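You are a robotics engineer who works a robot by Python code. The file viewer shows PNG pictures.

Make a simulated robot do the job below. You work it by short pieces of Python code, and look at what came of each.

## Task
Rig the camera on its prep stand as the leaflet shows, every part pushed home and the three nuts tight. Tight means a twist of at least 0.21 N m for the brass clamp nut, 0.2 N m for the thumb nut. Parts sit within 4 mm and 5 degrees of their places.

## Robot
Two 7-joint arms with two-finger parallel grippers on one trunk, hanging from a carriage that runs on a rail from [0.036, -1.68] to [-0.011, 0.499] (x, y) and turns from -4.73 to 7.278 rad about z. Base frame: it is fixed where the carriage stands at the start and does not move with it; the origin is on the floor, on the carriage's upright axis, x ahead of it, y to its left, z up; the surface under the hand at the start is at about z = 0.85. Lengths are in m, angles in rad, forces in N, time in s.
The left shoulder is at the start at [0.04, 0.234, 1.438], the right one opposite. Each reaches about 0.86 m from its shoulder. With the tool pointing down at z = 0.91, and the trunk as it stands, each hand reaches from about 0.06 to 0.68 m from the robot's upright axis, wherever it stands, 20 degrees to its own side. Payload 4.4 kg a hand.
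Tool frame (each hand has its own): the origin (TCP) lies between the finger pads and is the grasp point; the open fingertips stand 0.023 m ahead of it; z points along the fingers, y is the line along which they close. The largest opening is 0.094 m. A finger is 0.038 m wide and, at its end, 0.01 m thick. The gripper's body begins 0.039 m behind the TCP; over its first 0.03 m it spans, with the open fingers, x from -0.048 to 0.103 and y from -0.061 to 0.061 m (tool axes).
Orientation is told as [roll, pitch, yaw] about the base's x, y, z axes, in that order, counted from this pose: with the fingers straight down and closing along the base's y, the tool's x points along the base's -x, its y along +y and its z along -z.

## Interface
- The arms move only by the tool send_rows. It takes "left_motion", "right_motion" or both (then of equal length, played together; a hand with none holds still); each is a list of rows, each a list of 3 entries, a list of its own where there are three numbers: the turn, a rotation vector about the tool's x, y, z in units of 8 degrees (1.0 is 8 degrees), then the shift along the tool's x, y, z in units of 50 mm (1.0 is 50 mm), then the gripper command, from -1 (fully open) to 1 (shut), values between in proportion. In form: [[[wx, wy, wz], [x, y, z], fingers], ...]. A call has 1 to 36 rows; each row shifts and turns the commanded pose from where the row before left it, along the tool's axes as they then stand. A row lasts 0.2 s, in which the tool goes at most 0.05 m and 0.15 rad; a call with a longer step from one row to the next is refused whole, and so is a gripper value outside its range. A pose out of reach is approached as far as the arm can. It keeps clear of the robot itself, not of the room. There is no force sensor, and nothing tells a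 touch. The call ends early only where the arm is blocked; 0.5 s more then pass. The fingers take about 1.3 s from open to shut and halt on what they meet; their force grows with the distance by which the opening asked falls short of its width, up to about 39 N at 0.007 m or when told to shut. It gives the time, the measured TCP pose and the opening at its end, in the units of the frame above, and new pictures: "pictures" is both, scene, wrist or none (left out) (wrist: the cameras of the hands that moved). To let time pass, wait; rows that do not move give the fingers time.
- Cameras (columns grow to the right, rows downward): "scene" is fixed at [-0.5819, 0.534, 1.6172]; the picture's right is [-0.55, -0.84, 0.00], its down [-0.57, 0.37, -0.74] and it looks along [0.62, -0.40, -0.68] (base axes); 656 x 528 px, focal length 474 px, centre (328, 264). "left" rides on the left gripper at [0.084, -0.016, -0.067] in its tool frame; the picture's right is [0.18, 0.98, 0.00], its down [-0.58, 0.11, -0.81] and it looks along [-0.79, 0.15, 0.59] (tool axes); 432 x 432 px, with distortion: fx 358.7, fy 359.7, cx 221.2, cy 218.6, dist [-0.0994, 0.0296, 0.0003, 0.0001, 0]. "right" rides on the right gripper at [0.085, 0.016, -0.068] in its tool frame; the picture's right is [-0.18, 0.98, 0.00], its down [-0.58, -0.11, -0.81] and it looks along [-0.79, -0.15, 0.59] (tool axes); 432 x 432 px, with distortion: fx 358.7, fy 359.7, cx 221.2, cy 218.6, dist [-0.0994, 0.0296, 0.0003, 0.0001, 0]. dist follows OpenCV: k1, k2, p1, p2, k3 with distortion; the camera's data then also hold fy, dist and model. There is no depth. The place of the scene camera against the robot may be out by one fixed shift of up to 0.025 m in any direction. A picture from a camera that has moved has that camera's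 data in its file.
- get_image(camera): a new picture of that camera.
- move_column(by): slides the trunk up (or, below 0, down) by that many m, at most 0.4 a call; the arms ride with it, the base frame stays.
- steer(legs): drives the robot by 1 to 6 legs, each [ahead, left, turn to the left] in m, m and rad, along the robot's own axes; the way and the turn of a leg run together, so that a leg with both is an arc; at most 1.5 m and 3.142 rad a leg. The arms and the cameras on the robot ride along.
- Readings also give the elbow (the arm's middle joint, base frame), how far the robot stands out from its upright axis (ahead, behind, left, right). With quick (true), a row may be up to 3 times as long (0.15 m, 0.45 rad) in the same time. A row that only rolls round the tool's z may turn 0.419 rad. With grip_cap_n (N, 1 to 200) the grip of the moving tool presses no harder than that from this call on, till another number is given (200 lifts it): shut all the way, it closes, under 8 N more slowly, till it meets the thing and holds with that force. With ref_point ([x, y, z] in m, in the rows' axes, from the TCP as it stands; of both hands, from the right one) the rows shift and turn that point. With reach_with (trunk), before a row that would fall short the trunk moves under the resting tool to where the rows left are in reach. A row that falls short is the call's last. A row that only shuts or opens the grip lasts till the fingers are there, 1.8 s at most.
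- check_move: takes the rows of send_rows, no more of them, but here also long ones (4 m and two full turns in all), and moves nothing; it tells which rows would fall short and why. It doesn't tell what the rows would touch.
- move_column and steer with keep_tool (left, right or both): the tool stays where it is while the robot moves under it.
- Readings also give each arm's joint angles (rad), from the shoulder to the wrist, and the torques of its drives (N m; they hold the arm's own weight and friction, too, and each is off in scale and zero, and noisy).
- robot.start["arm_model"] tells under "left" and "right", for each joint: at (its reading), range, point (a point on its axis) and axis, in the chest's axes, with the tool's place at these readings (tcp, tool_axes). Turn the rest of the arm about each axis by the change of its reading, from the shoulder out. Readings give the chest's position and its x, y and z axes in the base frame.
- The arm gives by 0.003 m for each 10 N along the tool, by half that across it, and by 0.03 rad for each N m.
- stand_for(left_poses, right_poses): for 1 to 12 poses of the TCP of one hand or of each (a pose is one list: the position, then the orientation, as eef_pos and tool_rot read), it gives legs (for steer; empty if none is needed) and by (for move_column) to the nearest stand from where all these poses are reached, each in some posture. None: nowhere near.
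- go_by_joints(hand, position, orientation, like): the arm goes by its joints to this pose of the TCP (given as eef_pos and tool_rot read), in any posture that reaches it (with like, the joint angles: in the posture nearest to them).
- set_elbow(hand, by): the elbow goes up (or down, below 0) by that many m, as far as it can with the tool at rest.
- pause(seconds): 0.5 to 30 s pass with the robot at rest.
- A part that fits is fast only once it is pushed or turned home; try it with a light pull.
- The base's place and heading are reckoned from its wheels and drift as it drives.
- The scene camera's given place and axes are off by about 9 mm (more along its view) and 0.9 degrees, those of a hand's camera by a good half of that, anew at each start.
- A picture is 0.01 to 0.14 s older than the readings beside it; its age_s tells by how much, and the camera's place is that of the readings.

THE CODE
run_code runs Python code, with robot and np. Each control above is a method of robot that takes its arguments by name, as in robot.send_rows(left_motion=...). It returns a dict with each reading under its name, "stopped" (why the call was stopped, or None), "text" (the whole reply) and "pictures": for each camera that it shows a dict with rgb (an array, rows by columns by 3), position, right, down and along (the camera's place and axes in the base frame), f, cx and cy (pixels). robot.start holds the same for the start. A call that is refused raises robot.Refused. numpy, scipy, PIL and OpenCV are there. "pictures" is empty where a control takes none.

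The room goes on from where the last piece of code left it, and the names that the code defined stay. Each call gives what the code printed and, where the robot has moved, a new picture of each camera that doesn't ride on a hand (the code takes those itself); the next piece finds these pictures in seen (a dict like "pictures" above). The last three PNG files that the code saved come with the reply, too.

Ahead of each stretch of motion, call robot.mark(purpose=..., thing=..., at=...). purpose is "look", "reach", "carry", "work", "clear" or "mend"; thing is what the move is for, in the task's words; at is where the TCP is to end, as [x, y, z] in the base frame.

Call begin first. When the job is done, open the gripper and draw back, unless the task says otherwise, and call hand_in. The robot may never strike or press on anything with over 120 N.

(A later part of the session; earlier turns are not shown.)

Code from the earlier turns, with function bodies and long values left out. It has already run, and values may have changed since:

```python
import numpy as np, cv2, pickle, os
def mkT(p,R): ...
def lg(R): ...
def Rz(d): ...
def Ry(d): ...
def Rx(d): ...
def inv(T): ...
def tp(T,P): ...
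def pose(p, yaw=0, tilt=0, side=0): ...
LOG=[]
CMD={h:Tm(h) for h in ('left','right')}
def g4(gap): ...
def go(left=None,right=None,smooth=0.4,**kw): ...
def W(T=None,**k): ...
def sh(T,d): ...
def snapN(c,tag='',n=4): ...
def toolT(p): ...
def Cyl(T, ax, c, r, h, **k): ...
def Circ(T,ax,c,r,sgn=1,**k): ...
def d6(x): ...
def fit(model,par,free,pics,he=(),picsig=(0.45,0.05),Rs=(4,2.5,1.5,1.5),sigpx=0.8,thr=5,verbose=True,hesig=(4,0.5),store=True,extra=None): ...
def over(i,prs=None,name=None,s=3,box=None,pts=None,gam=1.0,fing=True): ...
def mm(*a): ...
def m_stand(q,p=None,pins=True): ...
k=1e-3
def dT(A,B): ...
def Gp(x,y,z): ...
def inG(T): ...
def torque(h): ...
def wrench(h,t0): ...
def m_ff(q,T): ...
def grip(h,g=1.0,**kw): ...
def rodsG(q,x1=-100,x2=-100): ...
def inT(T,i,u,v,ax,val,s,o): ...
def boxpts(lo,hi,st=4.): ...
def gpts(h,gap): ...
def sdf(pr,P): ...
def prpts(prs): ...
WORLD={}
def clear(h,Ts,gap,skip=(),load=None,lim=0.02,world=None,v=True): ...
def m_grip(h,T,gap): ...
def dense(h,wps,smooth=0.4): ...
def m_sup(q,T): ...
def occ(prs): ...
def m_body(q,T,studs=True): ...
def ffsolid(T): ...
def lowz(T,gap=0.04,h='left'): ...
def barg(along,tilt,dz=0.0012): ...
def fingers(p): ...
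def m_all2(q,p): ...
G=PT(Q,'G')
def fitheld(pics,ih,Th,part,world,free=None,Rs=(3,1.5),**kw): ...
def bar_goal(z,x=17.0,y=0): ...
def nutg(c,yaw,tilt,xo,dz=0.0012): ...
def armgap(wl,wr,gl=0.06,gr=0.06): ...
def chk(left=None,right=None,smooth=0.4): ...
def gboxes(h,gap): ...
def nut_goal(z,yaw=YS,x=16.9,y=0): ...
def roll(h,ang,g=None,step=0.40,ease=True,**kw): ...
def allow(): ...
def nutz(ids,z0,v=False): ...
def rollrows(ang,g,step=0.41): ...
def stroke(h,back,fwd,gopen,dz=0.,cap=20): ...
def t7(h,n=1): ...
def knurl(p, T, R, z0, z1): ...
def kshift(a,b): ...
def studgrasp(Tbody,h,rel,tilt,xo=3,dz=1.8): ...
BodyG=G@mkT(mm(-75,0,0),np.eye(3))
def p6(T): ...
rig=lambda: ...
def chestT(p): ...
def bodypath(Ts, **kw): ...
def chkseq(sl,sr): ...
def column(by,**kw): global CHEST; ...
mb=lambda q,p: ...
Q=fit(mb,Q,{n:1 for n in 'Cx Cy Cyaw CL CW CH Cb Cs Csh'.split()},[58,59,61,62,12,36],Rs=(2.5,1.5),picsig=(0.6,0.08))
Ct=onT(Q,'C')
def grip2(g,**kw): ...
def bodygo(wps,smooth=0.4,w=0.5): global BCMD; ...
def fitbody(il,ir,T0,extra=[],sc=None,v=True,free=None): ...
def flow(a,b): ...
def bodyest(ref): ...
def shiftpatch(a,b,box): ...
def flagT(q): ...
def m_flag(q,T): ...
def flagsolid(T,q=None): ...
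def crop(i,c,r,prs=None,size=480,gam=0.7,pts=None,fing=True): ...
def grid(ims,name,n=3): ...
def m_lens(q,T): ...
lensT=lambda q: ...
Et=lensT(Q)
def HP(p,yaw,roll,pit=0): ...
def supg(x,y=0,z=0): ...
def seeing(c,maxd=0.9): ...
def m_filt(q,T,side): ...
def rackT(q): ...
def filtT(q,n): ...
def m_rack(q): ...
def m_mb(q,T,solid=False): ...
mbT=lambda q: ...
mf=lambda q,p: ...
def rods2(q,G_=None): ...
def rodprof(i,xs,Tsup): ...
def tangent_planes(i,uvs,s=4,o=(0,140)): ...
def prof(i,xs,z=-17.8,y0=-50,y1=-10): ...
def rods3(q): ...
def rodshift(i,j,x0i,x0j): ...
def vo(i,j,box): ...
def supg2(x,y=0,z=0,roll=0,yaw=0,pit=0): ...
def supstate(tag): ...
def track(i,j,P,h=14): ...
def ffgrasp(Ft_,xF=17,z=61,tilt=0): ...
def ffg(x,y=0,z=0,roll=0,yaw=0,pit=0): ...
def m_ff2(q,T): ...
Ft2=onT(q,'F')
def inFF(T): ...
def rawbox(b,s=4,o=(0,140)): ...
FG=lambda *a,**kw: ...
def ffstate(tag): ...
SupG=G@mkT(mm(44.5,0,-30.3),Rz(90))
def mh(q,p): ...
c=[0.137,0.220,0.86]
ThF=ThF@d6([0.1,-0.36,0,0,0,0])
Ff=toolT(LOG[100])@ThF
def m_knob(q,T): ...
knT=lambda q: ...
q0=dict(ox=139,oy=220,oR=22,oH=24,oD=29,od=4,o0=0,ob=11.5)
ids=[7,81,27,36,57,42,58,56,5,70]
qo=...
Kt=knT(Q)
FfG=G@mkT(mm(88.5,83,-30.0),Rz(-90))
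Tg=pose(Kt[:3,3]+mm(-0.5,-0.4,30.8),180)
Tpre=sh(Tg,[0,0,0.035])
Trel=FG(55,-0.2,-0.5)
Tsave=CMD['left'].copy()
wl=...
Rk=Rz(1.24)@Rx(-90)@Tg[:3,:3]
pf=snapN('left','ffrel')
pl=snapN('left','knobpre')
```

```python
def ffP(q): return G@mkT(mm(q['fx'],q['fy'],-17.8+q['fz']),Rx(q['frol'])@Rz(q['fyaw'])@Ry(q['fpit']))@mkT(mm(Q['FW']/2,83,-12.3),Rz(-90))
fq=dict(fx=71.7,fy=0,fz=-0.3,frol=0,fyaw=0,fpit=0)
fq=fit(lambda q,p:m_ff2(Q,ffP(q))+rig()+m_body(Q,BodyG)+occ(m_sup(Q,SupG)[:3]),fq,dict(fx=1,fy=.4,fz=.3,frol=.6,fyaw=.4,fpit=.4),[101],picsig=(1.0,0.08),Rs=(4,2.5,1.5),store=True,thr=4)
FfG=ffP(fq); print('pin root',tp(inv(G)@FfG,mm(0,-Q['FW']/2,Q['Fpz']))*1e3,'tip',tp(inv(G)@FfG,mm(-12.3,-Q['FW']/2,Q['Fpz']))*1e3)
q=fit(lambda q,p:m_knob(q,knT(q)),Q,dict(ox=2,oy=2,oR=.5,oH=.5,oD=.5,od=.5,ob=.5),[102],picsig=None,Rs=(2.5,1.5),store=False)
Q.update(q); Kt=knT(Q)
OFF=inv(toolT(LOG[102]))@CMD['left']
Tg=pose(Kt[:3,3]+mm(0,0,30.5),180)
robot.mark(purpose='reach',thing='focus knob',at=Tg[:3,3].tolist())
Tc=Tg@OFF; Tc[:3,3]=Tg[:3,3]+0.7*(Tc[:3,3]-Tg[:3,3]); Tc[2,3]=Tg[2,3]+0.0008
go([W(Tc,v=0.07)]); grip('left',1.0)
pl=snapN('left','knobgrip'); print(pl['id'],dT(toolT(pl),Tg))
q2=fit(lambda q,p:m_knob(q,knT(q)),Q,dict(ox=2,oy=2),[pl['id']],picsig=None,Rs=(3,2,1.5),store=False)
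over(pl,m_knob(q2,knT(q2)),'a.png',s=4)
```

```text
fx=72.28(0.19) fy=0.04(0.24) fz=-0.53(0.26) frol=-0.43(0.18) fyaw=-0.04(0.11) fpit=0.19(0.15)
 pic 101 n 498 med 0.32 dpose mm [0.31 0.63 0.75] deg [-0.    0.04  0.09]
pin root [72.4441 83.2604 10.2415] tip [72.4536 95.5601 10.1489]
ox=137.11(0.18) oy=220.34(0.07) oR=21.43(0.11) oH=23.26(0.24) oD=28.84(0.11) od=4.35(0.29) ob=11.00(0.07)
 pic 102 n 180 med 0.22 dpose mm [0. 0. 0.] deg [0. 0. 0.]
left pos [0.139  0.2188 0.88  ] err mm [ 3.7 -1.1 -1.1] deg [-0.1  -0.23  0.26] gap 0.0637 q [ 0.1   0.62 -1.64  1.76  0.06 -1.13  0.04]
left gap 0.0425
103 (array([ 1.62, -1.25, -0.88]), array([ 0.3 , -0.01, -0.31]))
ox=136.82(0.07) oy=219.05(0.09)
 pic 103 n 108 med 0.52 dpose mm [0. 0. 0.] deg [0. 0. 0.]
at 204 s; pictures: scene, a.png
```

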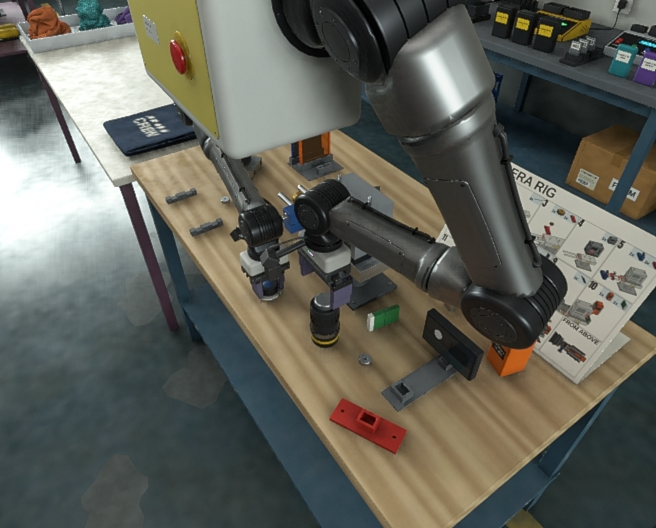

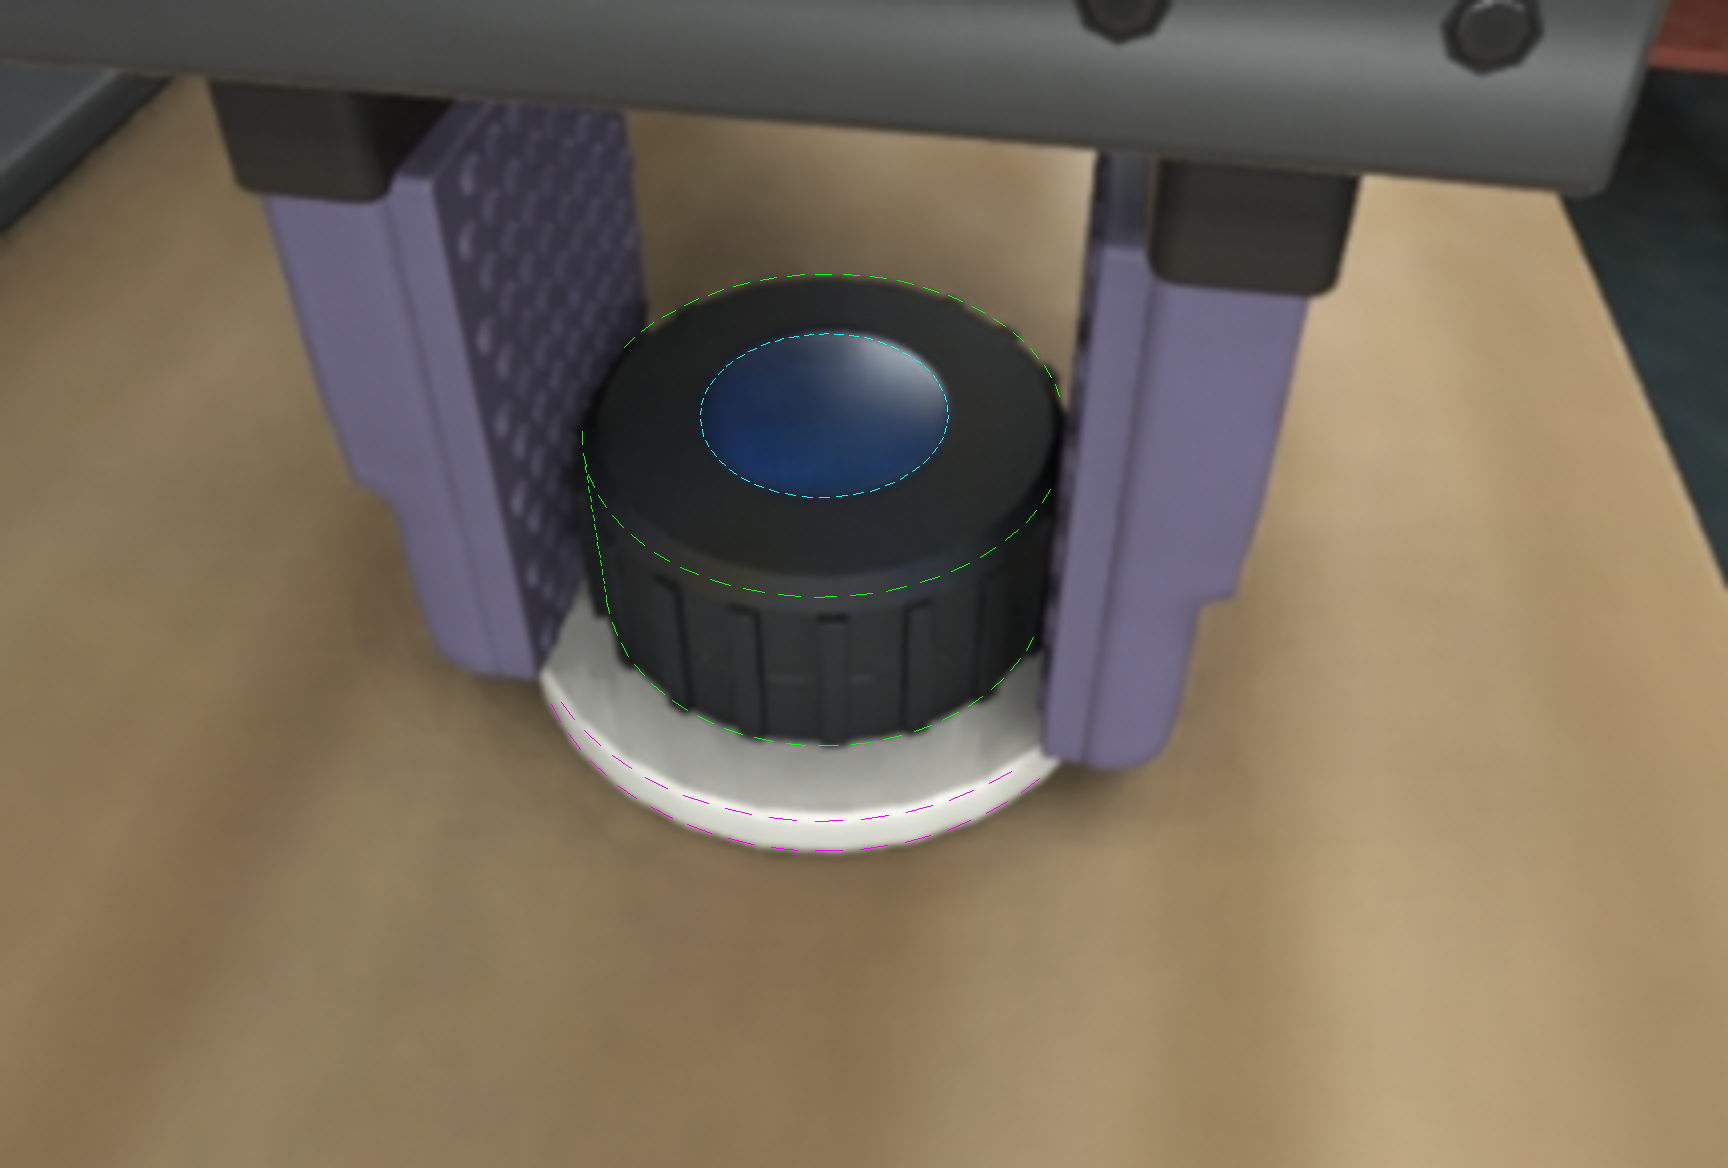

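```python
ThK=inv(toolT(LOG[103]))@knT(q2); print(ThK[:3,3]*1e3)
def kng(d,dx=0,dz=0,Ff_=None):
    Ff_=FfG if Ff_ is None else Ff_
    P=tp(Ff_,mm(-1-d,-Q['FW']/2+dx,Q['Fpz']+dz)); R=Ff_[:3,:3]@Rz(90)@Rx(-90)
    return mkT(P,R)@inv(ThK)
Ts=kng(24); print(np.round(Ts,3))
T0=CMD['left']; w1=sh(T0,[0,0,0.03]); w2=mkT([0.20,0.215,0.965],Rx(-60)@T0[:3,:3]); w3=kng(42)
wl=[W(w1,v=0.1),W(w2),W(w3),W(Ts,v=0.06)]
clear('left',dense('left',wl)[2:]+[kng(0)],0.0425,skip=('knob',),load=m_knob(Q,ThK)[:2],lim=0.03); armgap(wl,None,0.045,0.094); chk(wl+[W(kng(-3))])
```

```text
[-1.923   0.2084 29.616 ]
[[ 1.    -0.002  0.021  0.221]
 [ 0.021  0.002 -1.     0.172]
 [ 0.002  1.     0.002  0.971]
 [ 0.     0.     0.     1.   ]]
  clear: LOAD/ff 1.0, tip-/ff 7.8, tip+/ff 8.9, fin+/ff 24.4, fin-/ff 26.4
hands apart mm [75.6, 76.0, 79.4, 86.9, 95.8, 100, 100, 100, 100, 100, 100, 100, 100, 100, 100, 100, 100]
18 rows: every row is in reach
at 204 s; pictures: scene
```

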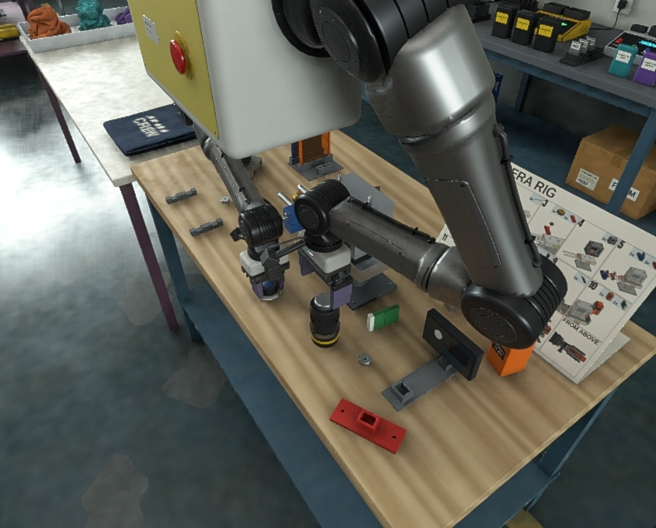

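```python
robot.mark(purpose='carry',thing='focus knob',at=Ts[:3,3].tolist())
go(wl)
pl=snapN('left','knobstage'); print(pl['id'],dT(toolT(pl),CMD['left'])); t0L=torque('left')
rigAll=lambda: rig()+m_sup(Q,SupG)+m_ff2(Q,FfG)+m_body(Q,BodyG)
over(pl,m_knob(Q,toolT(pl)@ThK)+rigAll(),'a.png',s=4)
```

```text
left pos [0.2228 0.1719 0.9693] err mm [ 2.1  0.1 -1.8] deg [-0.05 -0.22 -0.26] gap 0.0425 q [-0.11  0.65 -1.66  1.44 -1.63 -1.76  0.76]
104 (array([ 1.79,  0.31, -2.04]), array([-0.08, -0.19, -0.13]))
at 207 s; pictures: scene, a.png
```

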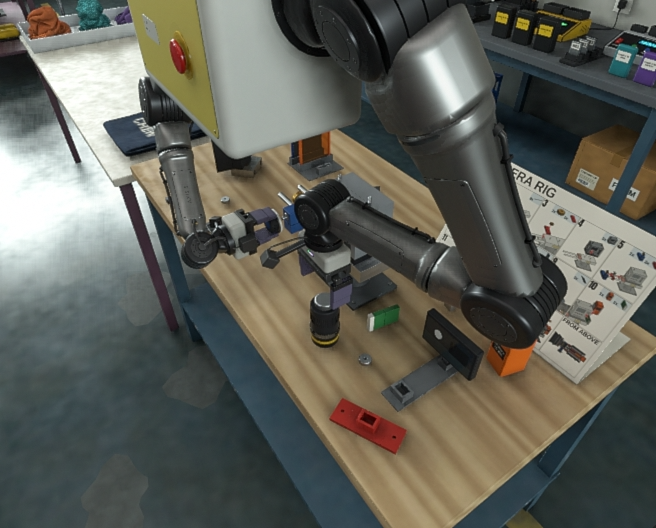

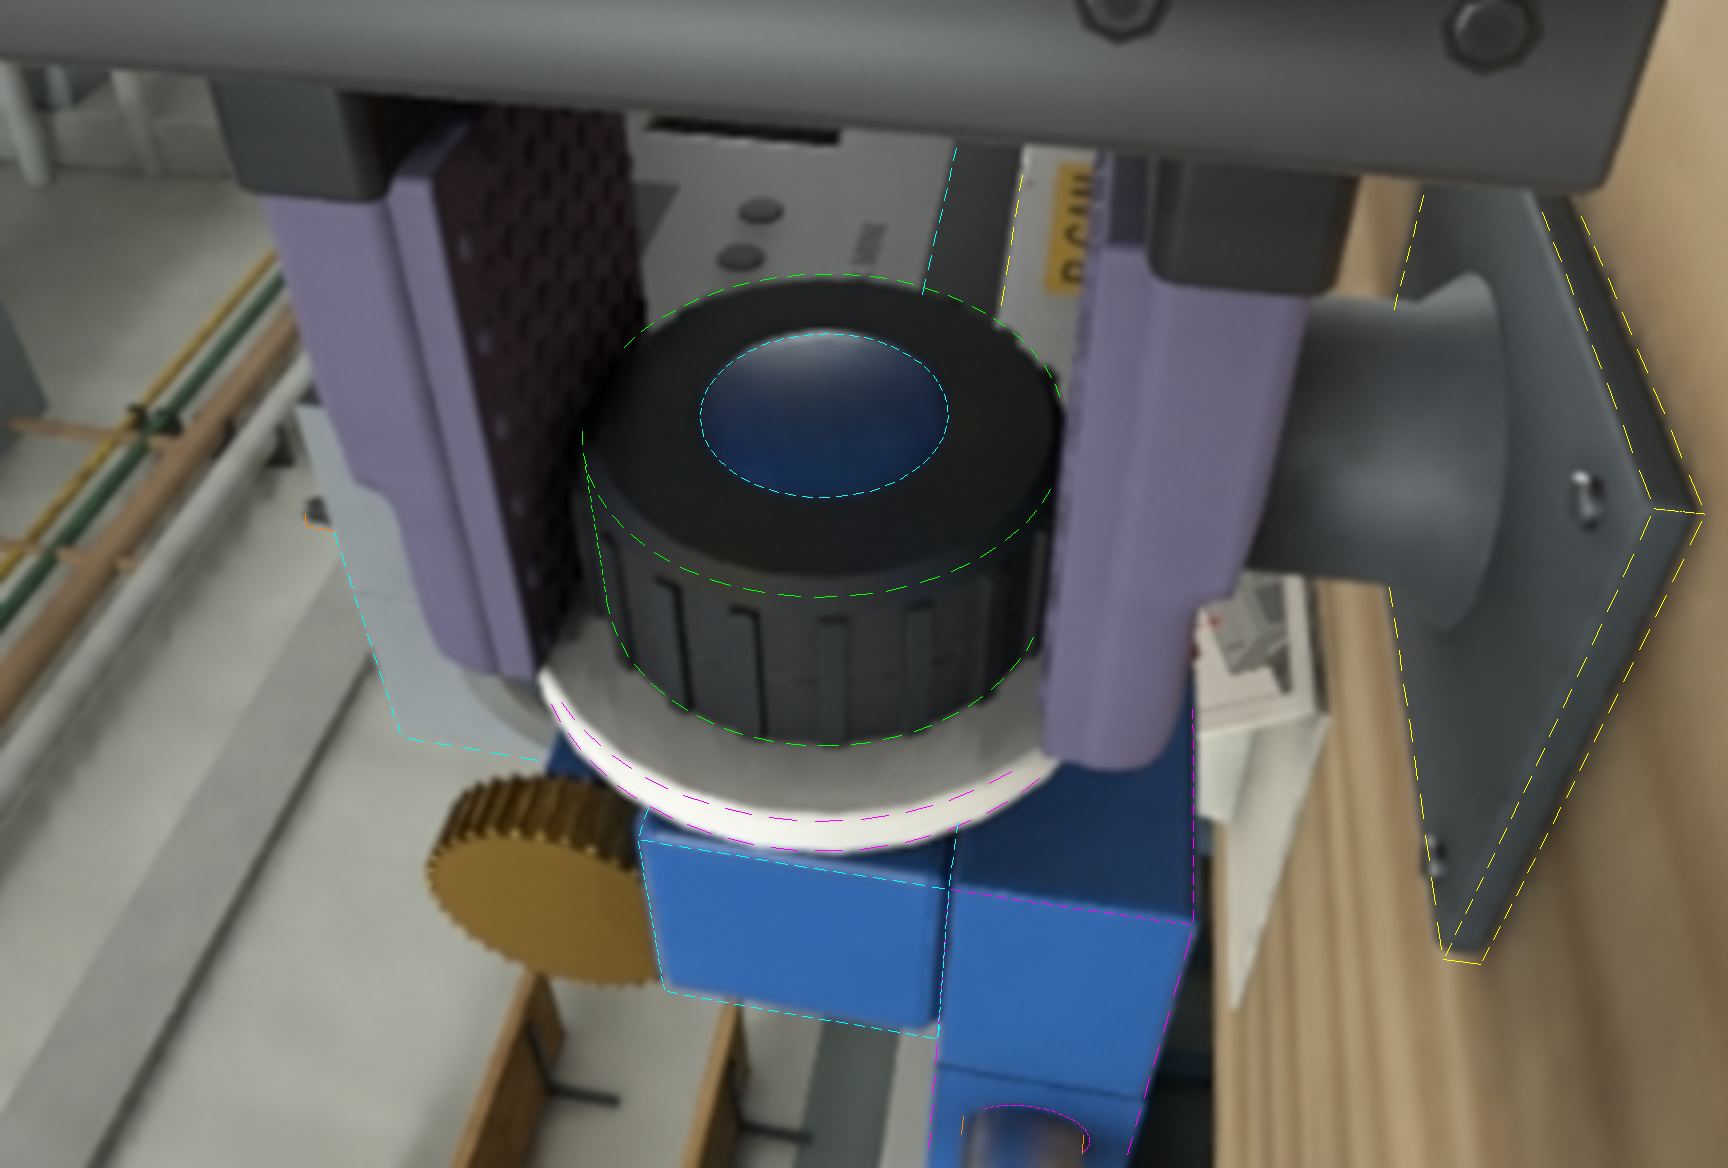

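```python
fit(lambda q,p:m_ff2(Q,FfG)+occ(m_knob(Q,p['Tt']@ThK)[:2])+occ(rodsG(Q)),{'d':0},{'d':1},[104],picsig=(0.7,0.06),Rs=(3,2,1.5),store=True,thr=4)
def inK(T):
    X=inv(kng(0)@ThK)@T@ThK; w=FfG[:3,:3].T@((T@ThK)[:3,3]-(kng(0)@ThK)[:3,3])*1e3
    return 'gap',round(-w[0],2),'dx',round(w[1],2),'dz',round(w[2],2),np.round(np.degrees(lg(X[:3,:3])),2)
print(inK(toolT(LOG[104])),inK(LOG[104]['Tf']),inK(LOG[104]['T']))
OFF=inv(toolT(LOG[104]))@CMD['left']; DV=inv(LOG[104]['Tf'])@toolT(LOG[104])
robot.mark(purpose='work',thing='focus knob',at=kng(0)[:3,3].tolist())
go([W(kng(14)@OFF,v=0.025)])
pl=snapN('left','knobstage2')
fit(lambda q,p:m_ff2(Q,FfG)+occ(m_knob(Q,p['Tt']@ThK)[:2])+occ(rodsG(Q)),{'d':0},{'d':1},[pl['id']],picsig=(0.7,0.06),Rs=(3,2,1.5),store=True,thr=4)
print(inK(toolT(pl)),inK(pl['Tf']),inK(pl['T']))
```

```text
d=0.00(1.00)
 pic 104 n 138 med 0.38 dpose mm [ 0.06 -1.25  0.18] deg [ 0.01  0.01 -0.01]
('gap', np.float64(23.04), 'dx', np.float64(1.77), 'dz', np.float64(-1.82), array([-0.08,  0.14, -0.17])) ('gap', np.float64(24.3), 'dx', np.float64(1.74), 'dz', np.float64(-1.99), array([-0.09,  0.13, -0.19])) ('gap', np.float64(24.09), 'dx', np.float64(2.01), 'dz', np.float64(-1.81), array([-0.06,  0.26, -0.22]))
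left pos [0.2203 0.1613 0.9711] err mm [ 1.3 -1.4 -2. ] deg [-0.01 -0.34 -0.17] gap 0.0425 q [-0.1   0.65 -1.65  1.46 -1.62 -1.74  0.75]
d=0.00(1.00)
 pic 105 n 125 med 0.29 dpose mm [-0.62 -0.46  0.31] deg [ 0.    0.01 -0.01]
('gap', np.float64(13.49), 'dx', np.float64(-1.25), 'dz', np.float64(0.13), array([-0.  ,  0.04, -0.19])) ('gap', np.float64(13.93), 'dx', np.float64(-0.61), 'dz', np.float64(-0.17), array([-0.  ,  0.03, -0.19])) ('gap', np.float64(13.53), 'dx', np.float64(-0.6), 'dz', np.float64(-0.15), array([ 0.06,  0.03, -0.16]))
at 209 s; pictures: scene
```

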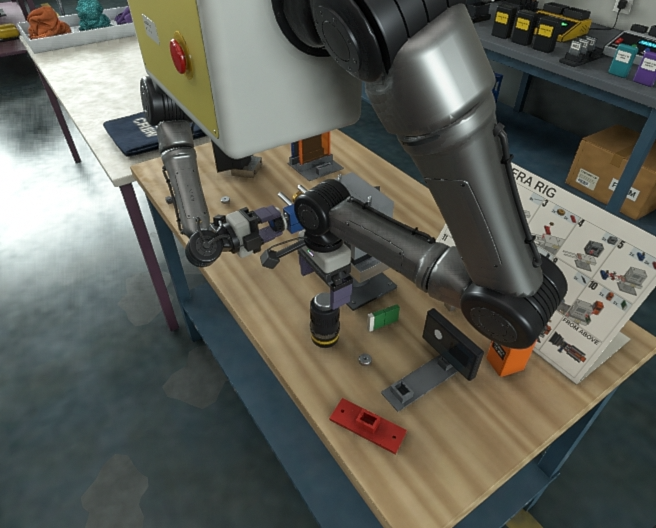

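```python
go([W(kng(12.5,0.9,0)@OFF,t=0.3),W(kng(4,0.9,0)@OFF,v=0.015)])
pl=snapN('left','knobon'); print(inK(toolT(pl)),inK(pl['T']),wrench('left',t0L))
```

```text
left pos [0.2207 0.1527 0.9707] err mm [ 0.6 -0.  -2.4] deg [-0.07 -0.4  -0.28] gap 0.0425 q [-0.09  0.65 -1.65  1.46 -1.61 -1.72  0.75]
('gap', np.float64(5.02), 'dx', np.float64(-0.32), 'dz', np.float64(-0.74), array([-0.01,  0.11, -0.21])) ('gap', np.float64(4.93), 'dx', np.float64(-0.43), 'dz', np.float64(-0.59), array([ 0.  ,  0.15, -0.22])) [ 0.87 -1.7  -1.71 -0.19  0.04 -0.03]
at 210 s; pictures: scene
```

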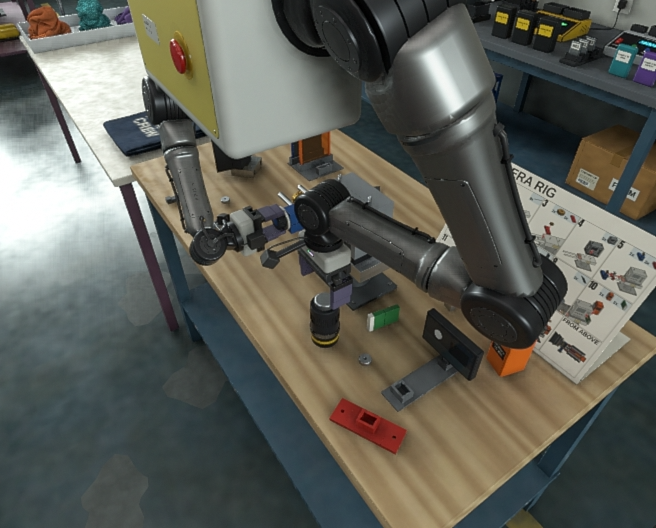

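```python
go([W(kng(-5,0.9,0.2)@OFF,v=0.012)])
pl=snapN('left','knobhome')
fit(lambda q,p:m_ff2(Q,FfG)+occ(m_knob(Q,p['Tt']@ThK)[:2])+occ(rodsG(Q)),{'d':0},{'d':1},[pl['id']],picsig=(0.7,0.06),Rs=(3,2,1.5),store=True,thr=4)
print(inK(toolT(pl)),inK(pl['Tf']),inK(pl['T']),wrench('left',t0L))
over(pl,m_knob(Q,toolT(pl)@ThK)+rigAll(),'a.png',s=4)
```

```text
left pos [0.2216 0.1476 0.9718] err mm [ 1.3  3.9 -1.6] deg [ 0.1  -0.34 -0.34] gap 0.0425 q [-0.08  0.66 -1.64  1.48 -1.61 -1.71  0.75]
d=0.00(1.00)
 pic 107 n 91 med 0.34 dpose mm [-1.08 -0.33 -0.11] deg [-0.    0.   -0.02]
('gap', np.float64(-1.09), 'dx', np.float64(-0.76), 'dz', np.float64(0.26), array([ 0.11,  0.2 , -0.22])) ('gap', np.float64(-0.78), 'dx', np.float64(0.34), 'dz', np.float64(0.37), array([ 0.12,  0.18, -0.22])) ('gap', np.float64(-0.2), 'dx', np.float64(0.33), 'dz', np.float64(0.39), array([ 0.17,  0.2 , -0.16])) [ 0.5  -6.14 -4.58 -0.39  0.04  0.18]
at 212 s; pictures: scene, a.png
```

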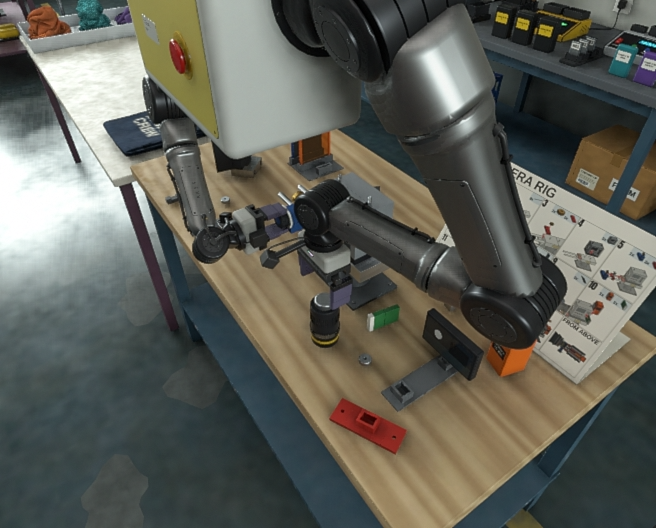

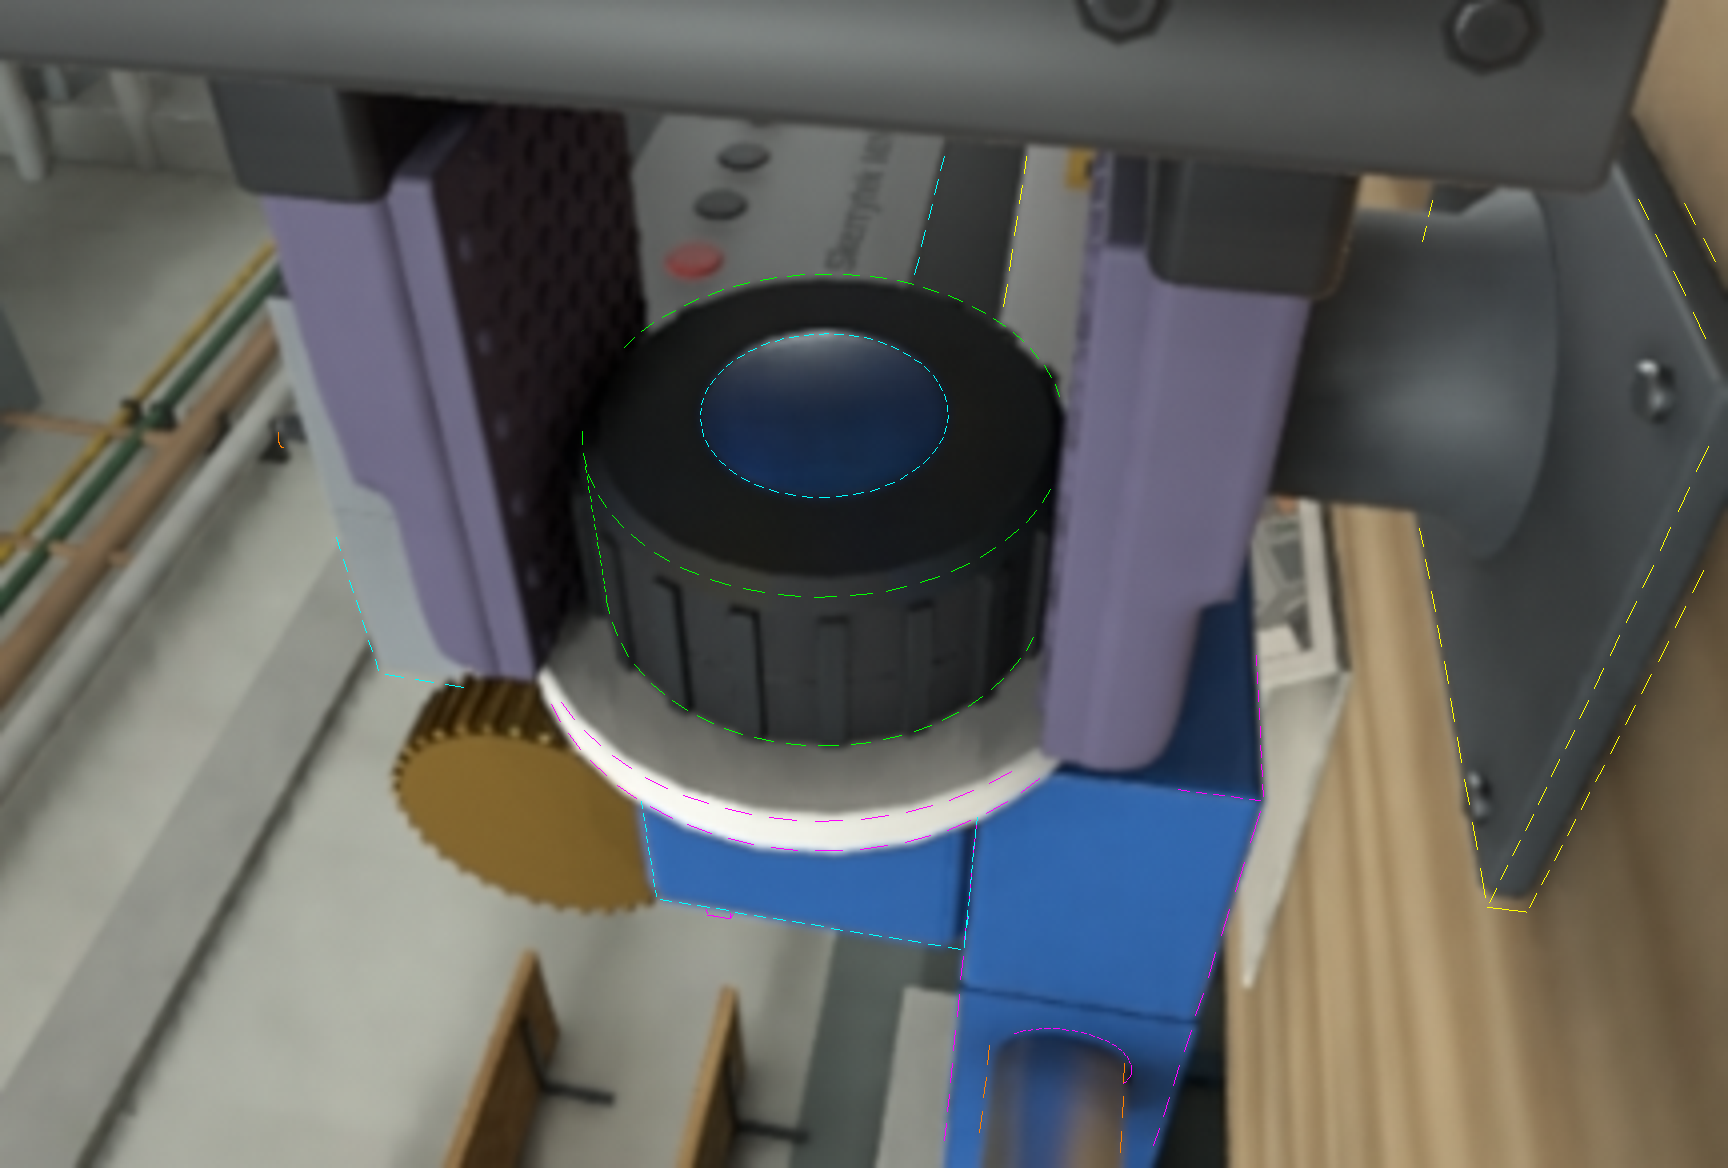

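```python
go([W(kng(2.0,0.6,0.2)@OFF,v=0.012)])
pl=snapN('left','knobpull'); print(inK(toolT(pl)),inK(pl['T']),wrench('left',t0L))
print('ff shift px',shiftpatch(LOG[107],pl,rawbox((980,780,1300,1060))),'gear',shiftpatch(LOG[107],pl,rawbox((380,700,560,920))),'body',shiftpatch(LOG[107],pl,rawbox((660,130,1020,280))))
```

```text
left pos [0.2223 0.1467 0.9707] err mm [ 2.4 -4.  -2.7] deg [-0.41 -0.46  0.12] gap 0.0425 q [-0.09  0.65 -1.64  1.46 -1.61 -1.72  0.75]
('gap', np.float64(-0.33), 'dx', np.float64(1.14), 'dz', np.float64(-0.61), array([-0.34, -0.27, -0.31])) ('gap', np.float64(-1.12), 'dx', np.float64(1.25), 'dz', np.float64(-0.46), array([-0.34, -0.25, -0.28])) [-2.47  3.91 -0.09 -0.06 -0.04  0.29]
ff shift px [-1.11  0.38] gear [ 0.04 -0.01] body [0.28 0.23]
at 213 s; pictures: scene
```

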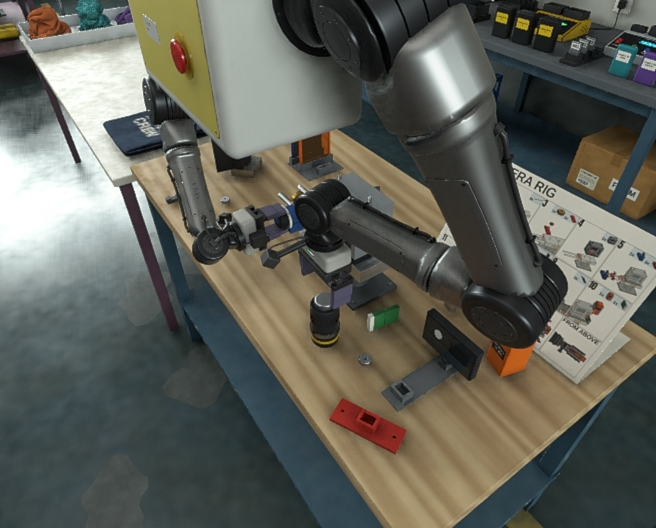

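```python
KnobG=kng(-0.7)@ThK; WORLD['knob']=m_knob(Q,KnobG)[:2]
def bodyAt(p):
    i=p['id']
    if i<=64: return Ct
    return BodyG
print(seeing(tp(Ct,mm(83,0,67)),0.5)); print([s for s in seeing(Gp(8,0,67),0.6) if s[0]>68])
grid([crop(i,tp(Ct,mm(80,0,67)),0.05,None,size=640,gam=0.6) for i in (61,63,60)]+[crop(i,Gp(5,0,67),0.05,None,size=640,gam=0.6) for i in (72,69,104)],'a.png')
```

```text
[(4, 0.42), (29, 0.46), (31, 0.46), (33, 0.46), (59, 0.41), (62, 0.29), (64, 0.27), (66, 0.28), (68, 0.28), (69, 0.47), (72, 0.46), (75, 0.46)]
[(70, 0.28), (73, 0.27), (76, 0.27), (104, 0.28), (105, 0.27), (106, 0.26), (107, 0.26), (108, 0.26)]
at 213 s; pictures: a.png
```

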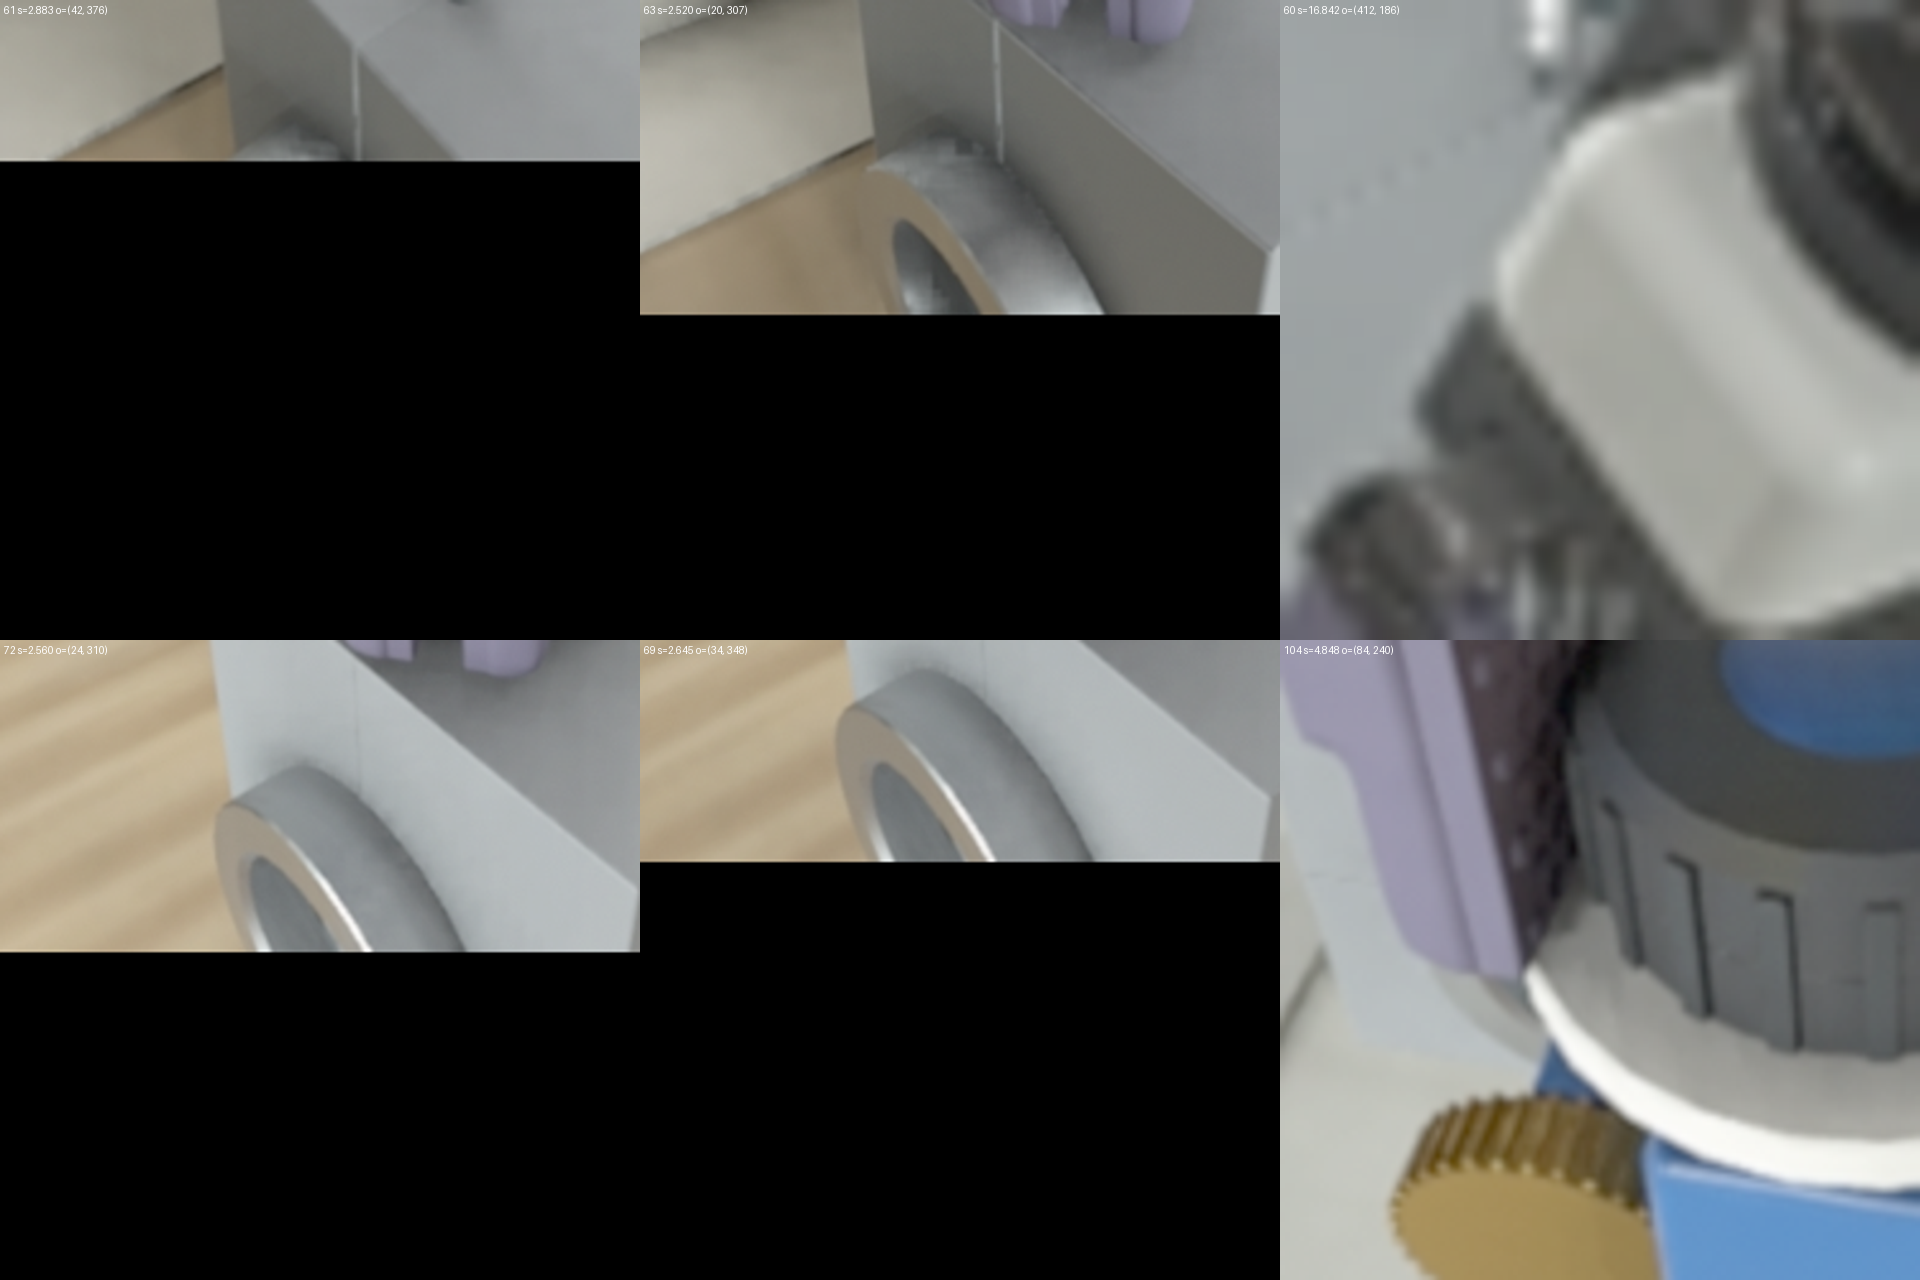

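```python
def m_mount(q,T):
    x0=q['CL']/2*k; c=mm(0,0,q['uz']); return [Cyl(T,'x',c,q['uR']*k,(x0,x0+q['uL']*k)),Circ(T,'x',c+[x0+q['uL']*k,0,0],q['ur']*k,1)]
u0={**Q,'uz':67,'uR':30,'uL':12,'ur':20.5}
u=fit(lambda q,p:m_body(q,Ct if p['id']<65 else BodyG)+m_mount(q,Ct if p['id']<65 else BodyG)+(occ(m_knob(Q,p['Tt']@ThK)[:2]+ffsolid(FfG)) if p['id']>100 else []),u0,dict(uz=3,uR=2,uL=2,ur=2),[63,72,75,104,105],picsig=(0.6,0.06),Rs=(4,3,2,1.5),store=False,thr=3)
def m_gear(q,T): return [Cyl(T,'y',mm(q['Fgx'],q['Fgy'],q['Fgz']),q['Fgr']*k,(-q['Fgt']/2*k,q['Fgt']/2*k))]
def ffAt(p): return Ft2 if p['id']==94 else FfG
g=fit(lambda q,p:m_gear(q,ffAt(p))+occ(m_ff(Q,ffAt(p))[:2])+(occ(m_knob(Q,p['Tt']@ThK)[:2]) if p['id']>100 else []),Q,dict(Fgx=2,Fgy=1,Fgz=2,Fgr=1,Fgt=1),[94,104,105,107],picsig=None,Rs=(4,3,2,1.5),store=False,thr=5)
e=fit(lambda q,p:m_lens(q,lensT(q))+occ(m_stand(Q)),{**Q,'ex':-48.3,'emR':19.6,'eT':115.5,'eH':104},dict(ex=2,ey=2,eR=.5,eH=2,emR=1,eT=2,egR=.5,eg0=1,eg1=1,ey0=1,ey1=1),[83,5,58,81],picsig=(0.6,0.06),Rs=(3,2,1.5),store=False,thr=4)
grid([crop(72,Gp(5,0,80),0.05,m_mount(u,BodyG),size=640,gam=0.6),crop(63,tp(Ct,mm(80,0,80)),0.05,m_mount(u,Ct),size=640,gam=0.6),crop(104,Gp(20,20,60),0.06,m_mount(u,BodyG)+m_gear(g,FfG),size=640,gam=0.6),crop(94,tp(Ft2,mm(41,-14,74)),0.03,m_gear(g,Ft2),size=640,gam=0.6),crop(83,Et[:3,3]+[0,0,.1],0.04,m_lens(e,lensT(e)),size=640,gam=0.6),crop(5,Et[:3,3]+[0,0,.06],0.07,m_lens(e,lensT(e)),size=640,gam=0.6)],'a.png')
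gc=tp(inv(G)@FfG,mm(g['Fgx'],g['Fgy'],g['Fgz']))*1e3; print('gear centre',gc,'dist to axis',np.hypot(gc[1],gc[2]-u['uz']),'minus r',np.hypot(gc[1],gc[2]-u['uz'])-g['Fgr'])
```

```text
uz=65.05(0.57) uR=30.60(0.41) uL=12.26(0.10) ur=20.38(0.43)
 pic 63 n 219 med 0.39 dpose mm [0.56 0.05 0.5 ] deg [-0.03 -0.02 -0.04]
 pic 72 n 237 med 0.25 dpose mm [-0.16  0.27 -0.74] deg [-0.01  0.03 -0.01]
 pic 75 n 229 med 0.36 dpose mm [ 0.34 -0.2  -1.33] deg [-0.03 -0.01 -0.03]
 pic 104 n 31 med 0.17 dpose mm [ 0.35 -0.2  -0.72] deg [ 0.01 -0.02  0.01]
 pic 105 n 41 med 0.19 dpose mm [-0.26  0.19 -0.51] deg [ 0.   -0.02 -0.01]
Fgx=38.02(0.11) Fgy=-13.98(0.06) Fgz=74.92(0.12) Fgr=17.14(0.09) Fgt=8.87(0.11)
 pic 94 n 90 med 0.18 dpose mm [0. 0. 0.] deg [0. 0. 0.]
 pic 104 n 67 med 0.62 dpose mm [0. 0. 0.] deg [0. 0. 0.]
 pic 105 n 64 med 0.52 dpose mm [0. 0. 0.] deg [0. 0. 0.]
 pic 107 n 53 med 0.93 dpose mm [0. 0. 0.] deg [0. 0. 0.]
ex=-48.46(0.49) ey=184.75(0.46) eR=28.60(0.11) eH=104.16(0.38) emR=19.39(0.09) eT=116.42(0.40) egR=30.98(0.22) eg0=31.82(0.43) eg1=42.28(0.45) ey0=13.03(0.43) ey1=20.26(0.42)
 pic 83 n 196 med 0.25 dpose mm [-0.29 -0.29  0.31] deg [ 0.  0. -0.]
 pic 5 n 275 med 0.19 dpose mm [ 0.12  0.1  -0.31] deg [ 0.   -0.02 -0.01]
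 pic 58 n 214 med 0.41 dpose mm [ 0.24  0.19 -0.07] deg [ 0.   -0.01 -0.02]
 pic 81 n 382 med 0.28 dpose mm [-2.03  4.89  3.38] deg [ 0.13 -0.22 -0.46]
gear centre [75.2416 45.4951 43.9424] dist to axis 50.1525491351538 minus r 33.01658024564353
at 213 s; pictures: a.png
```

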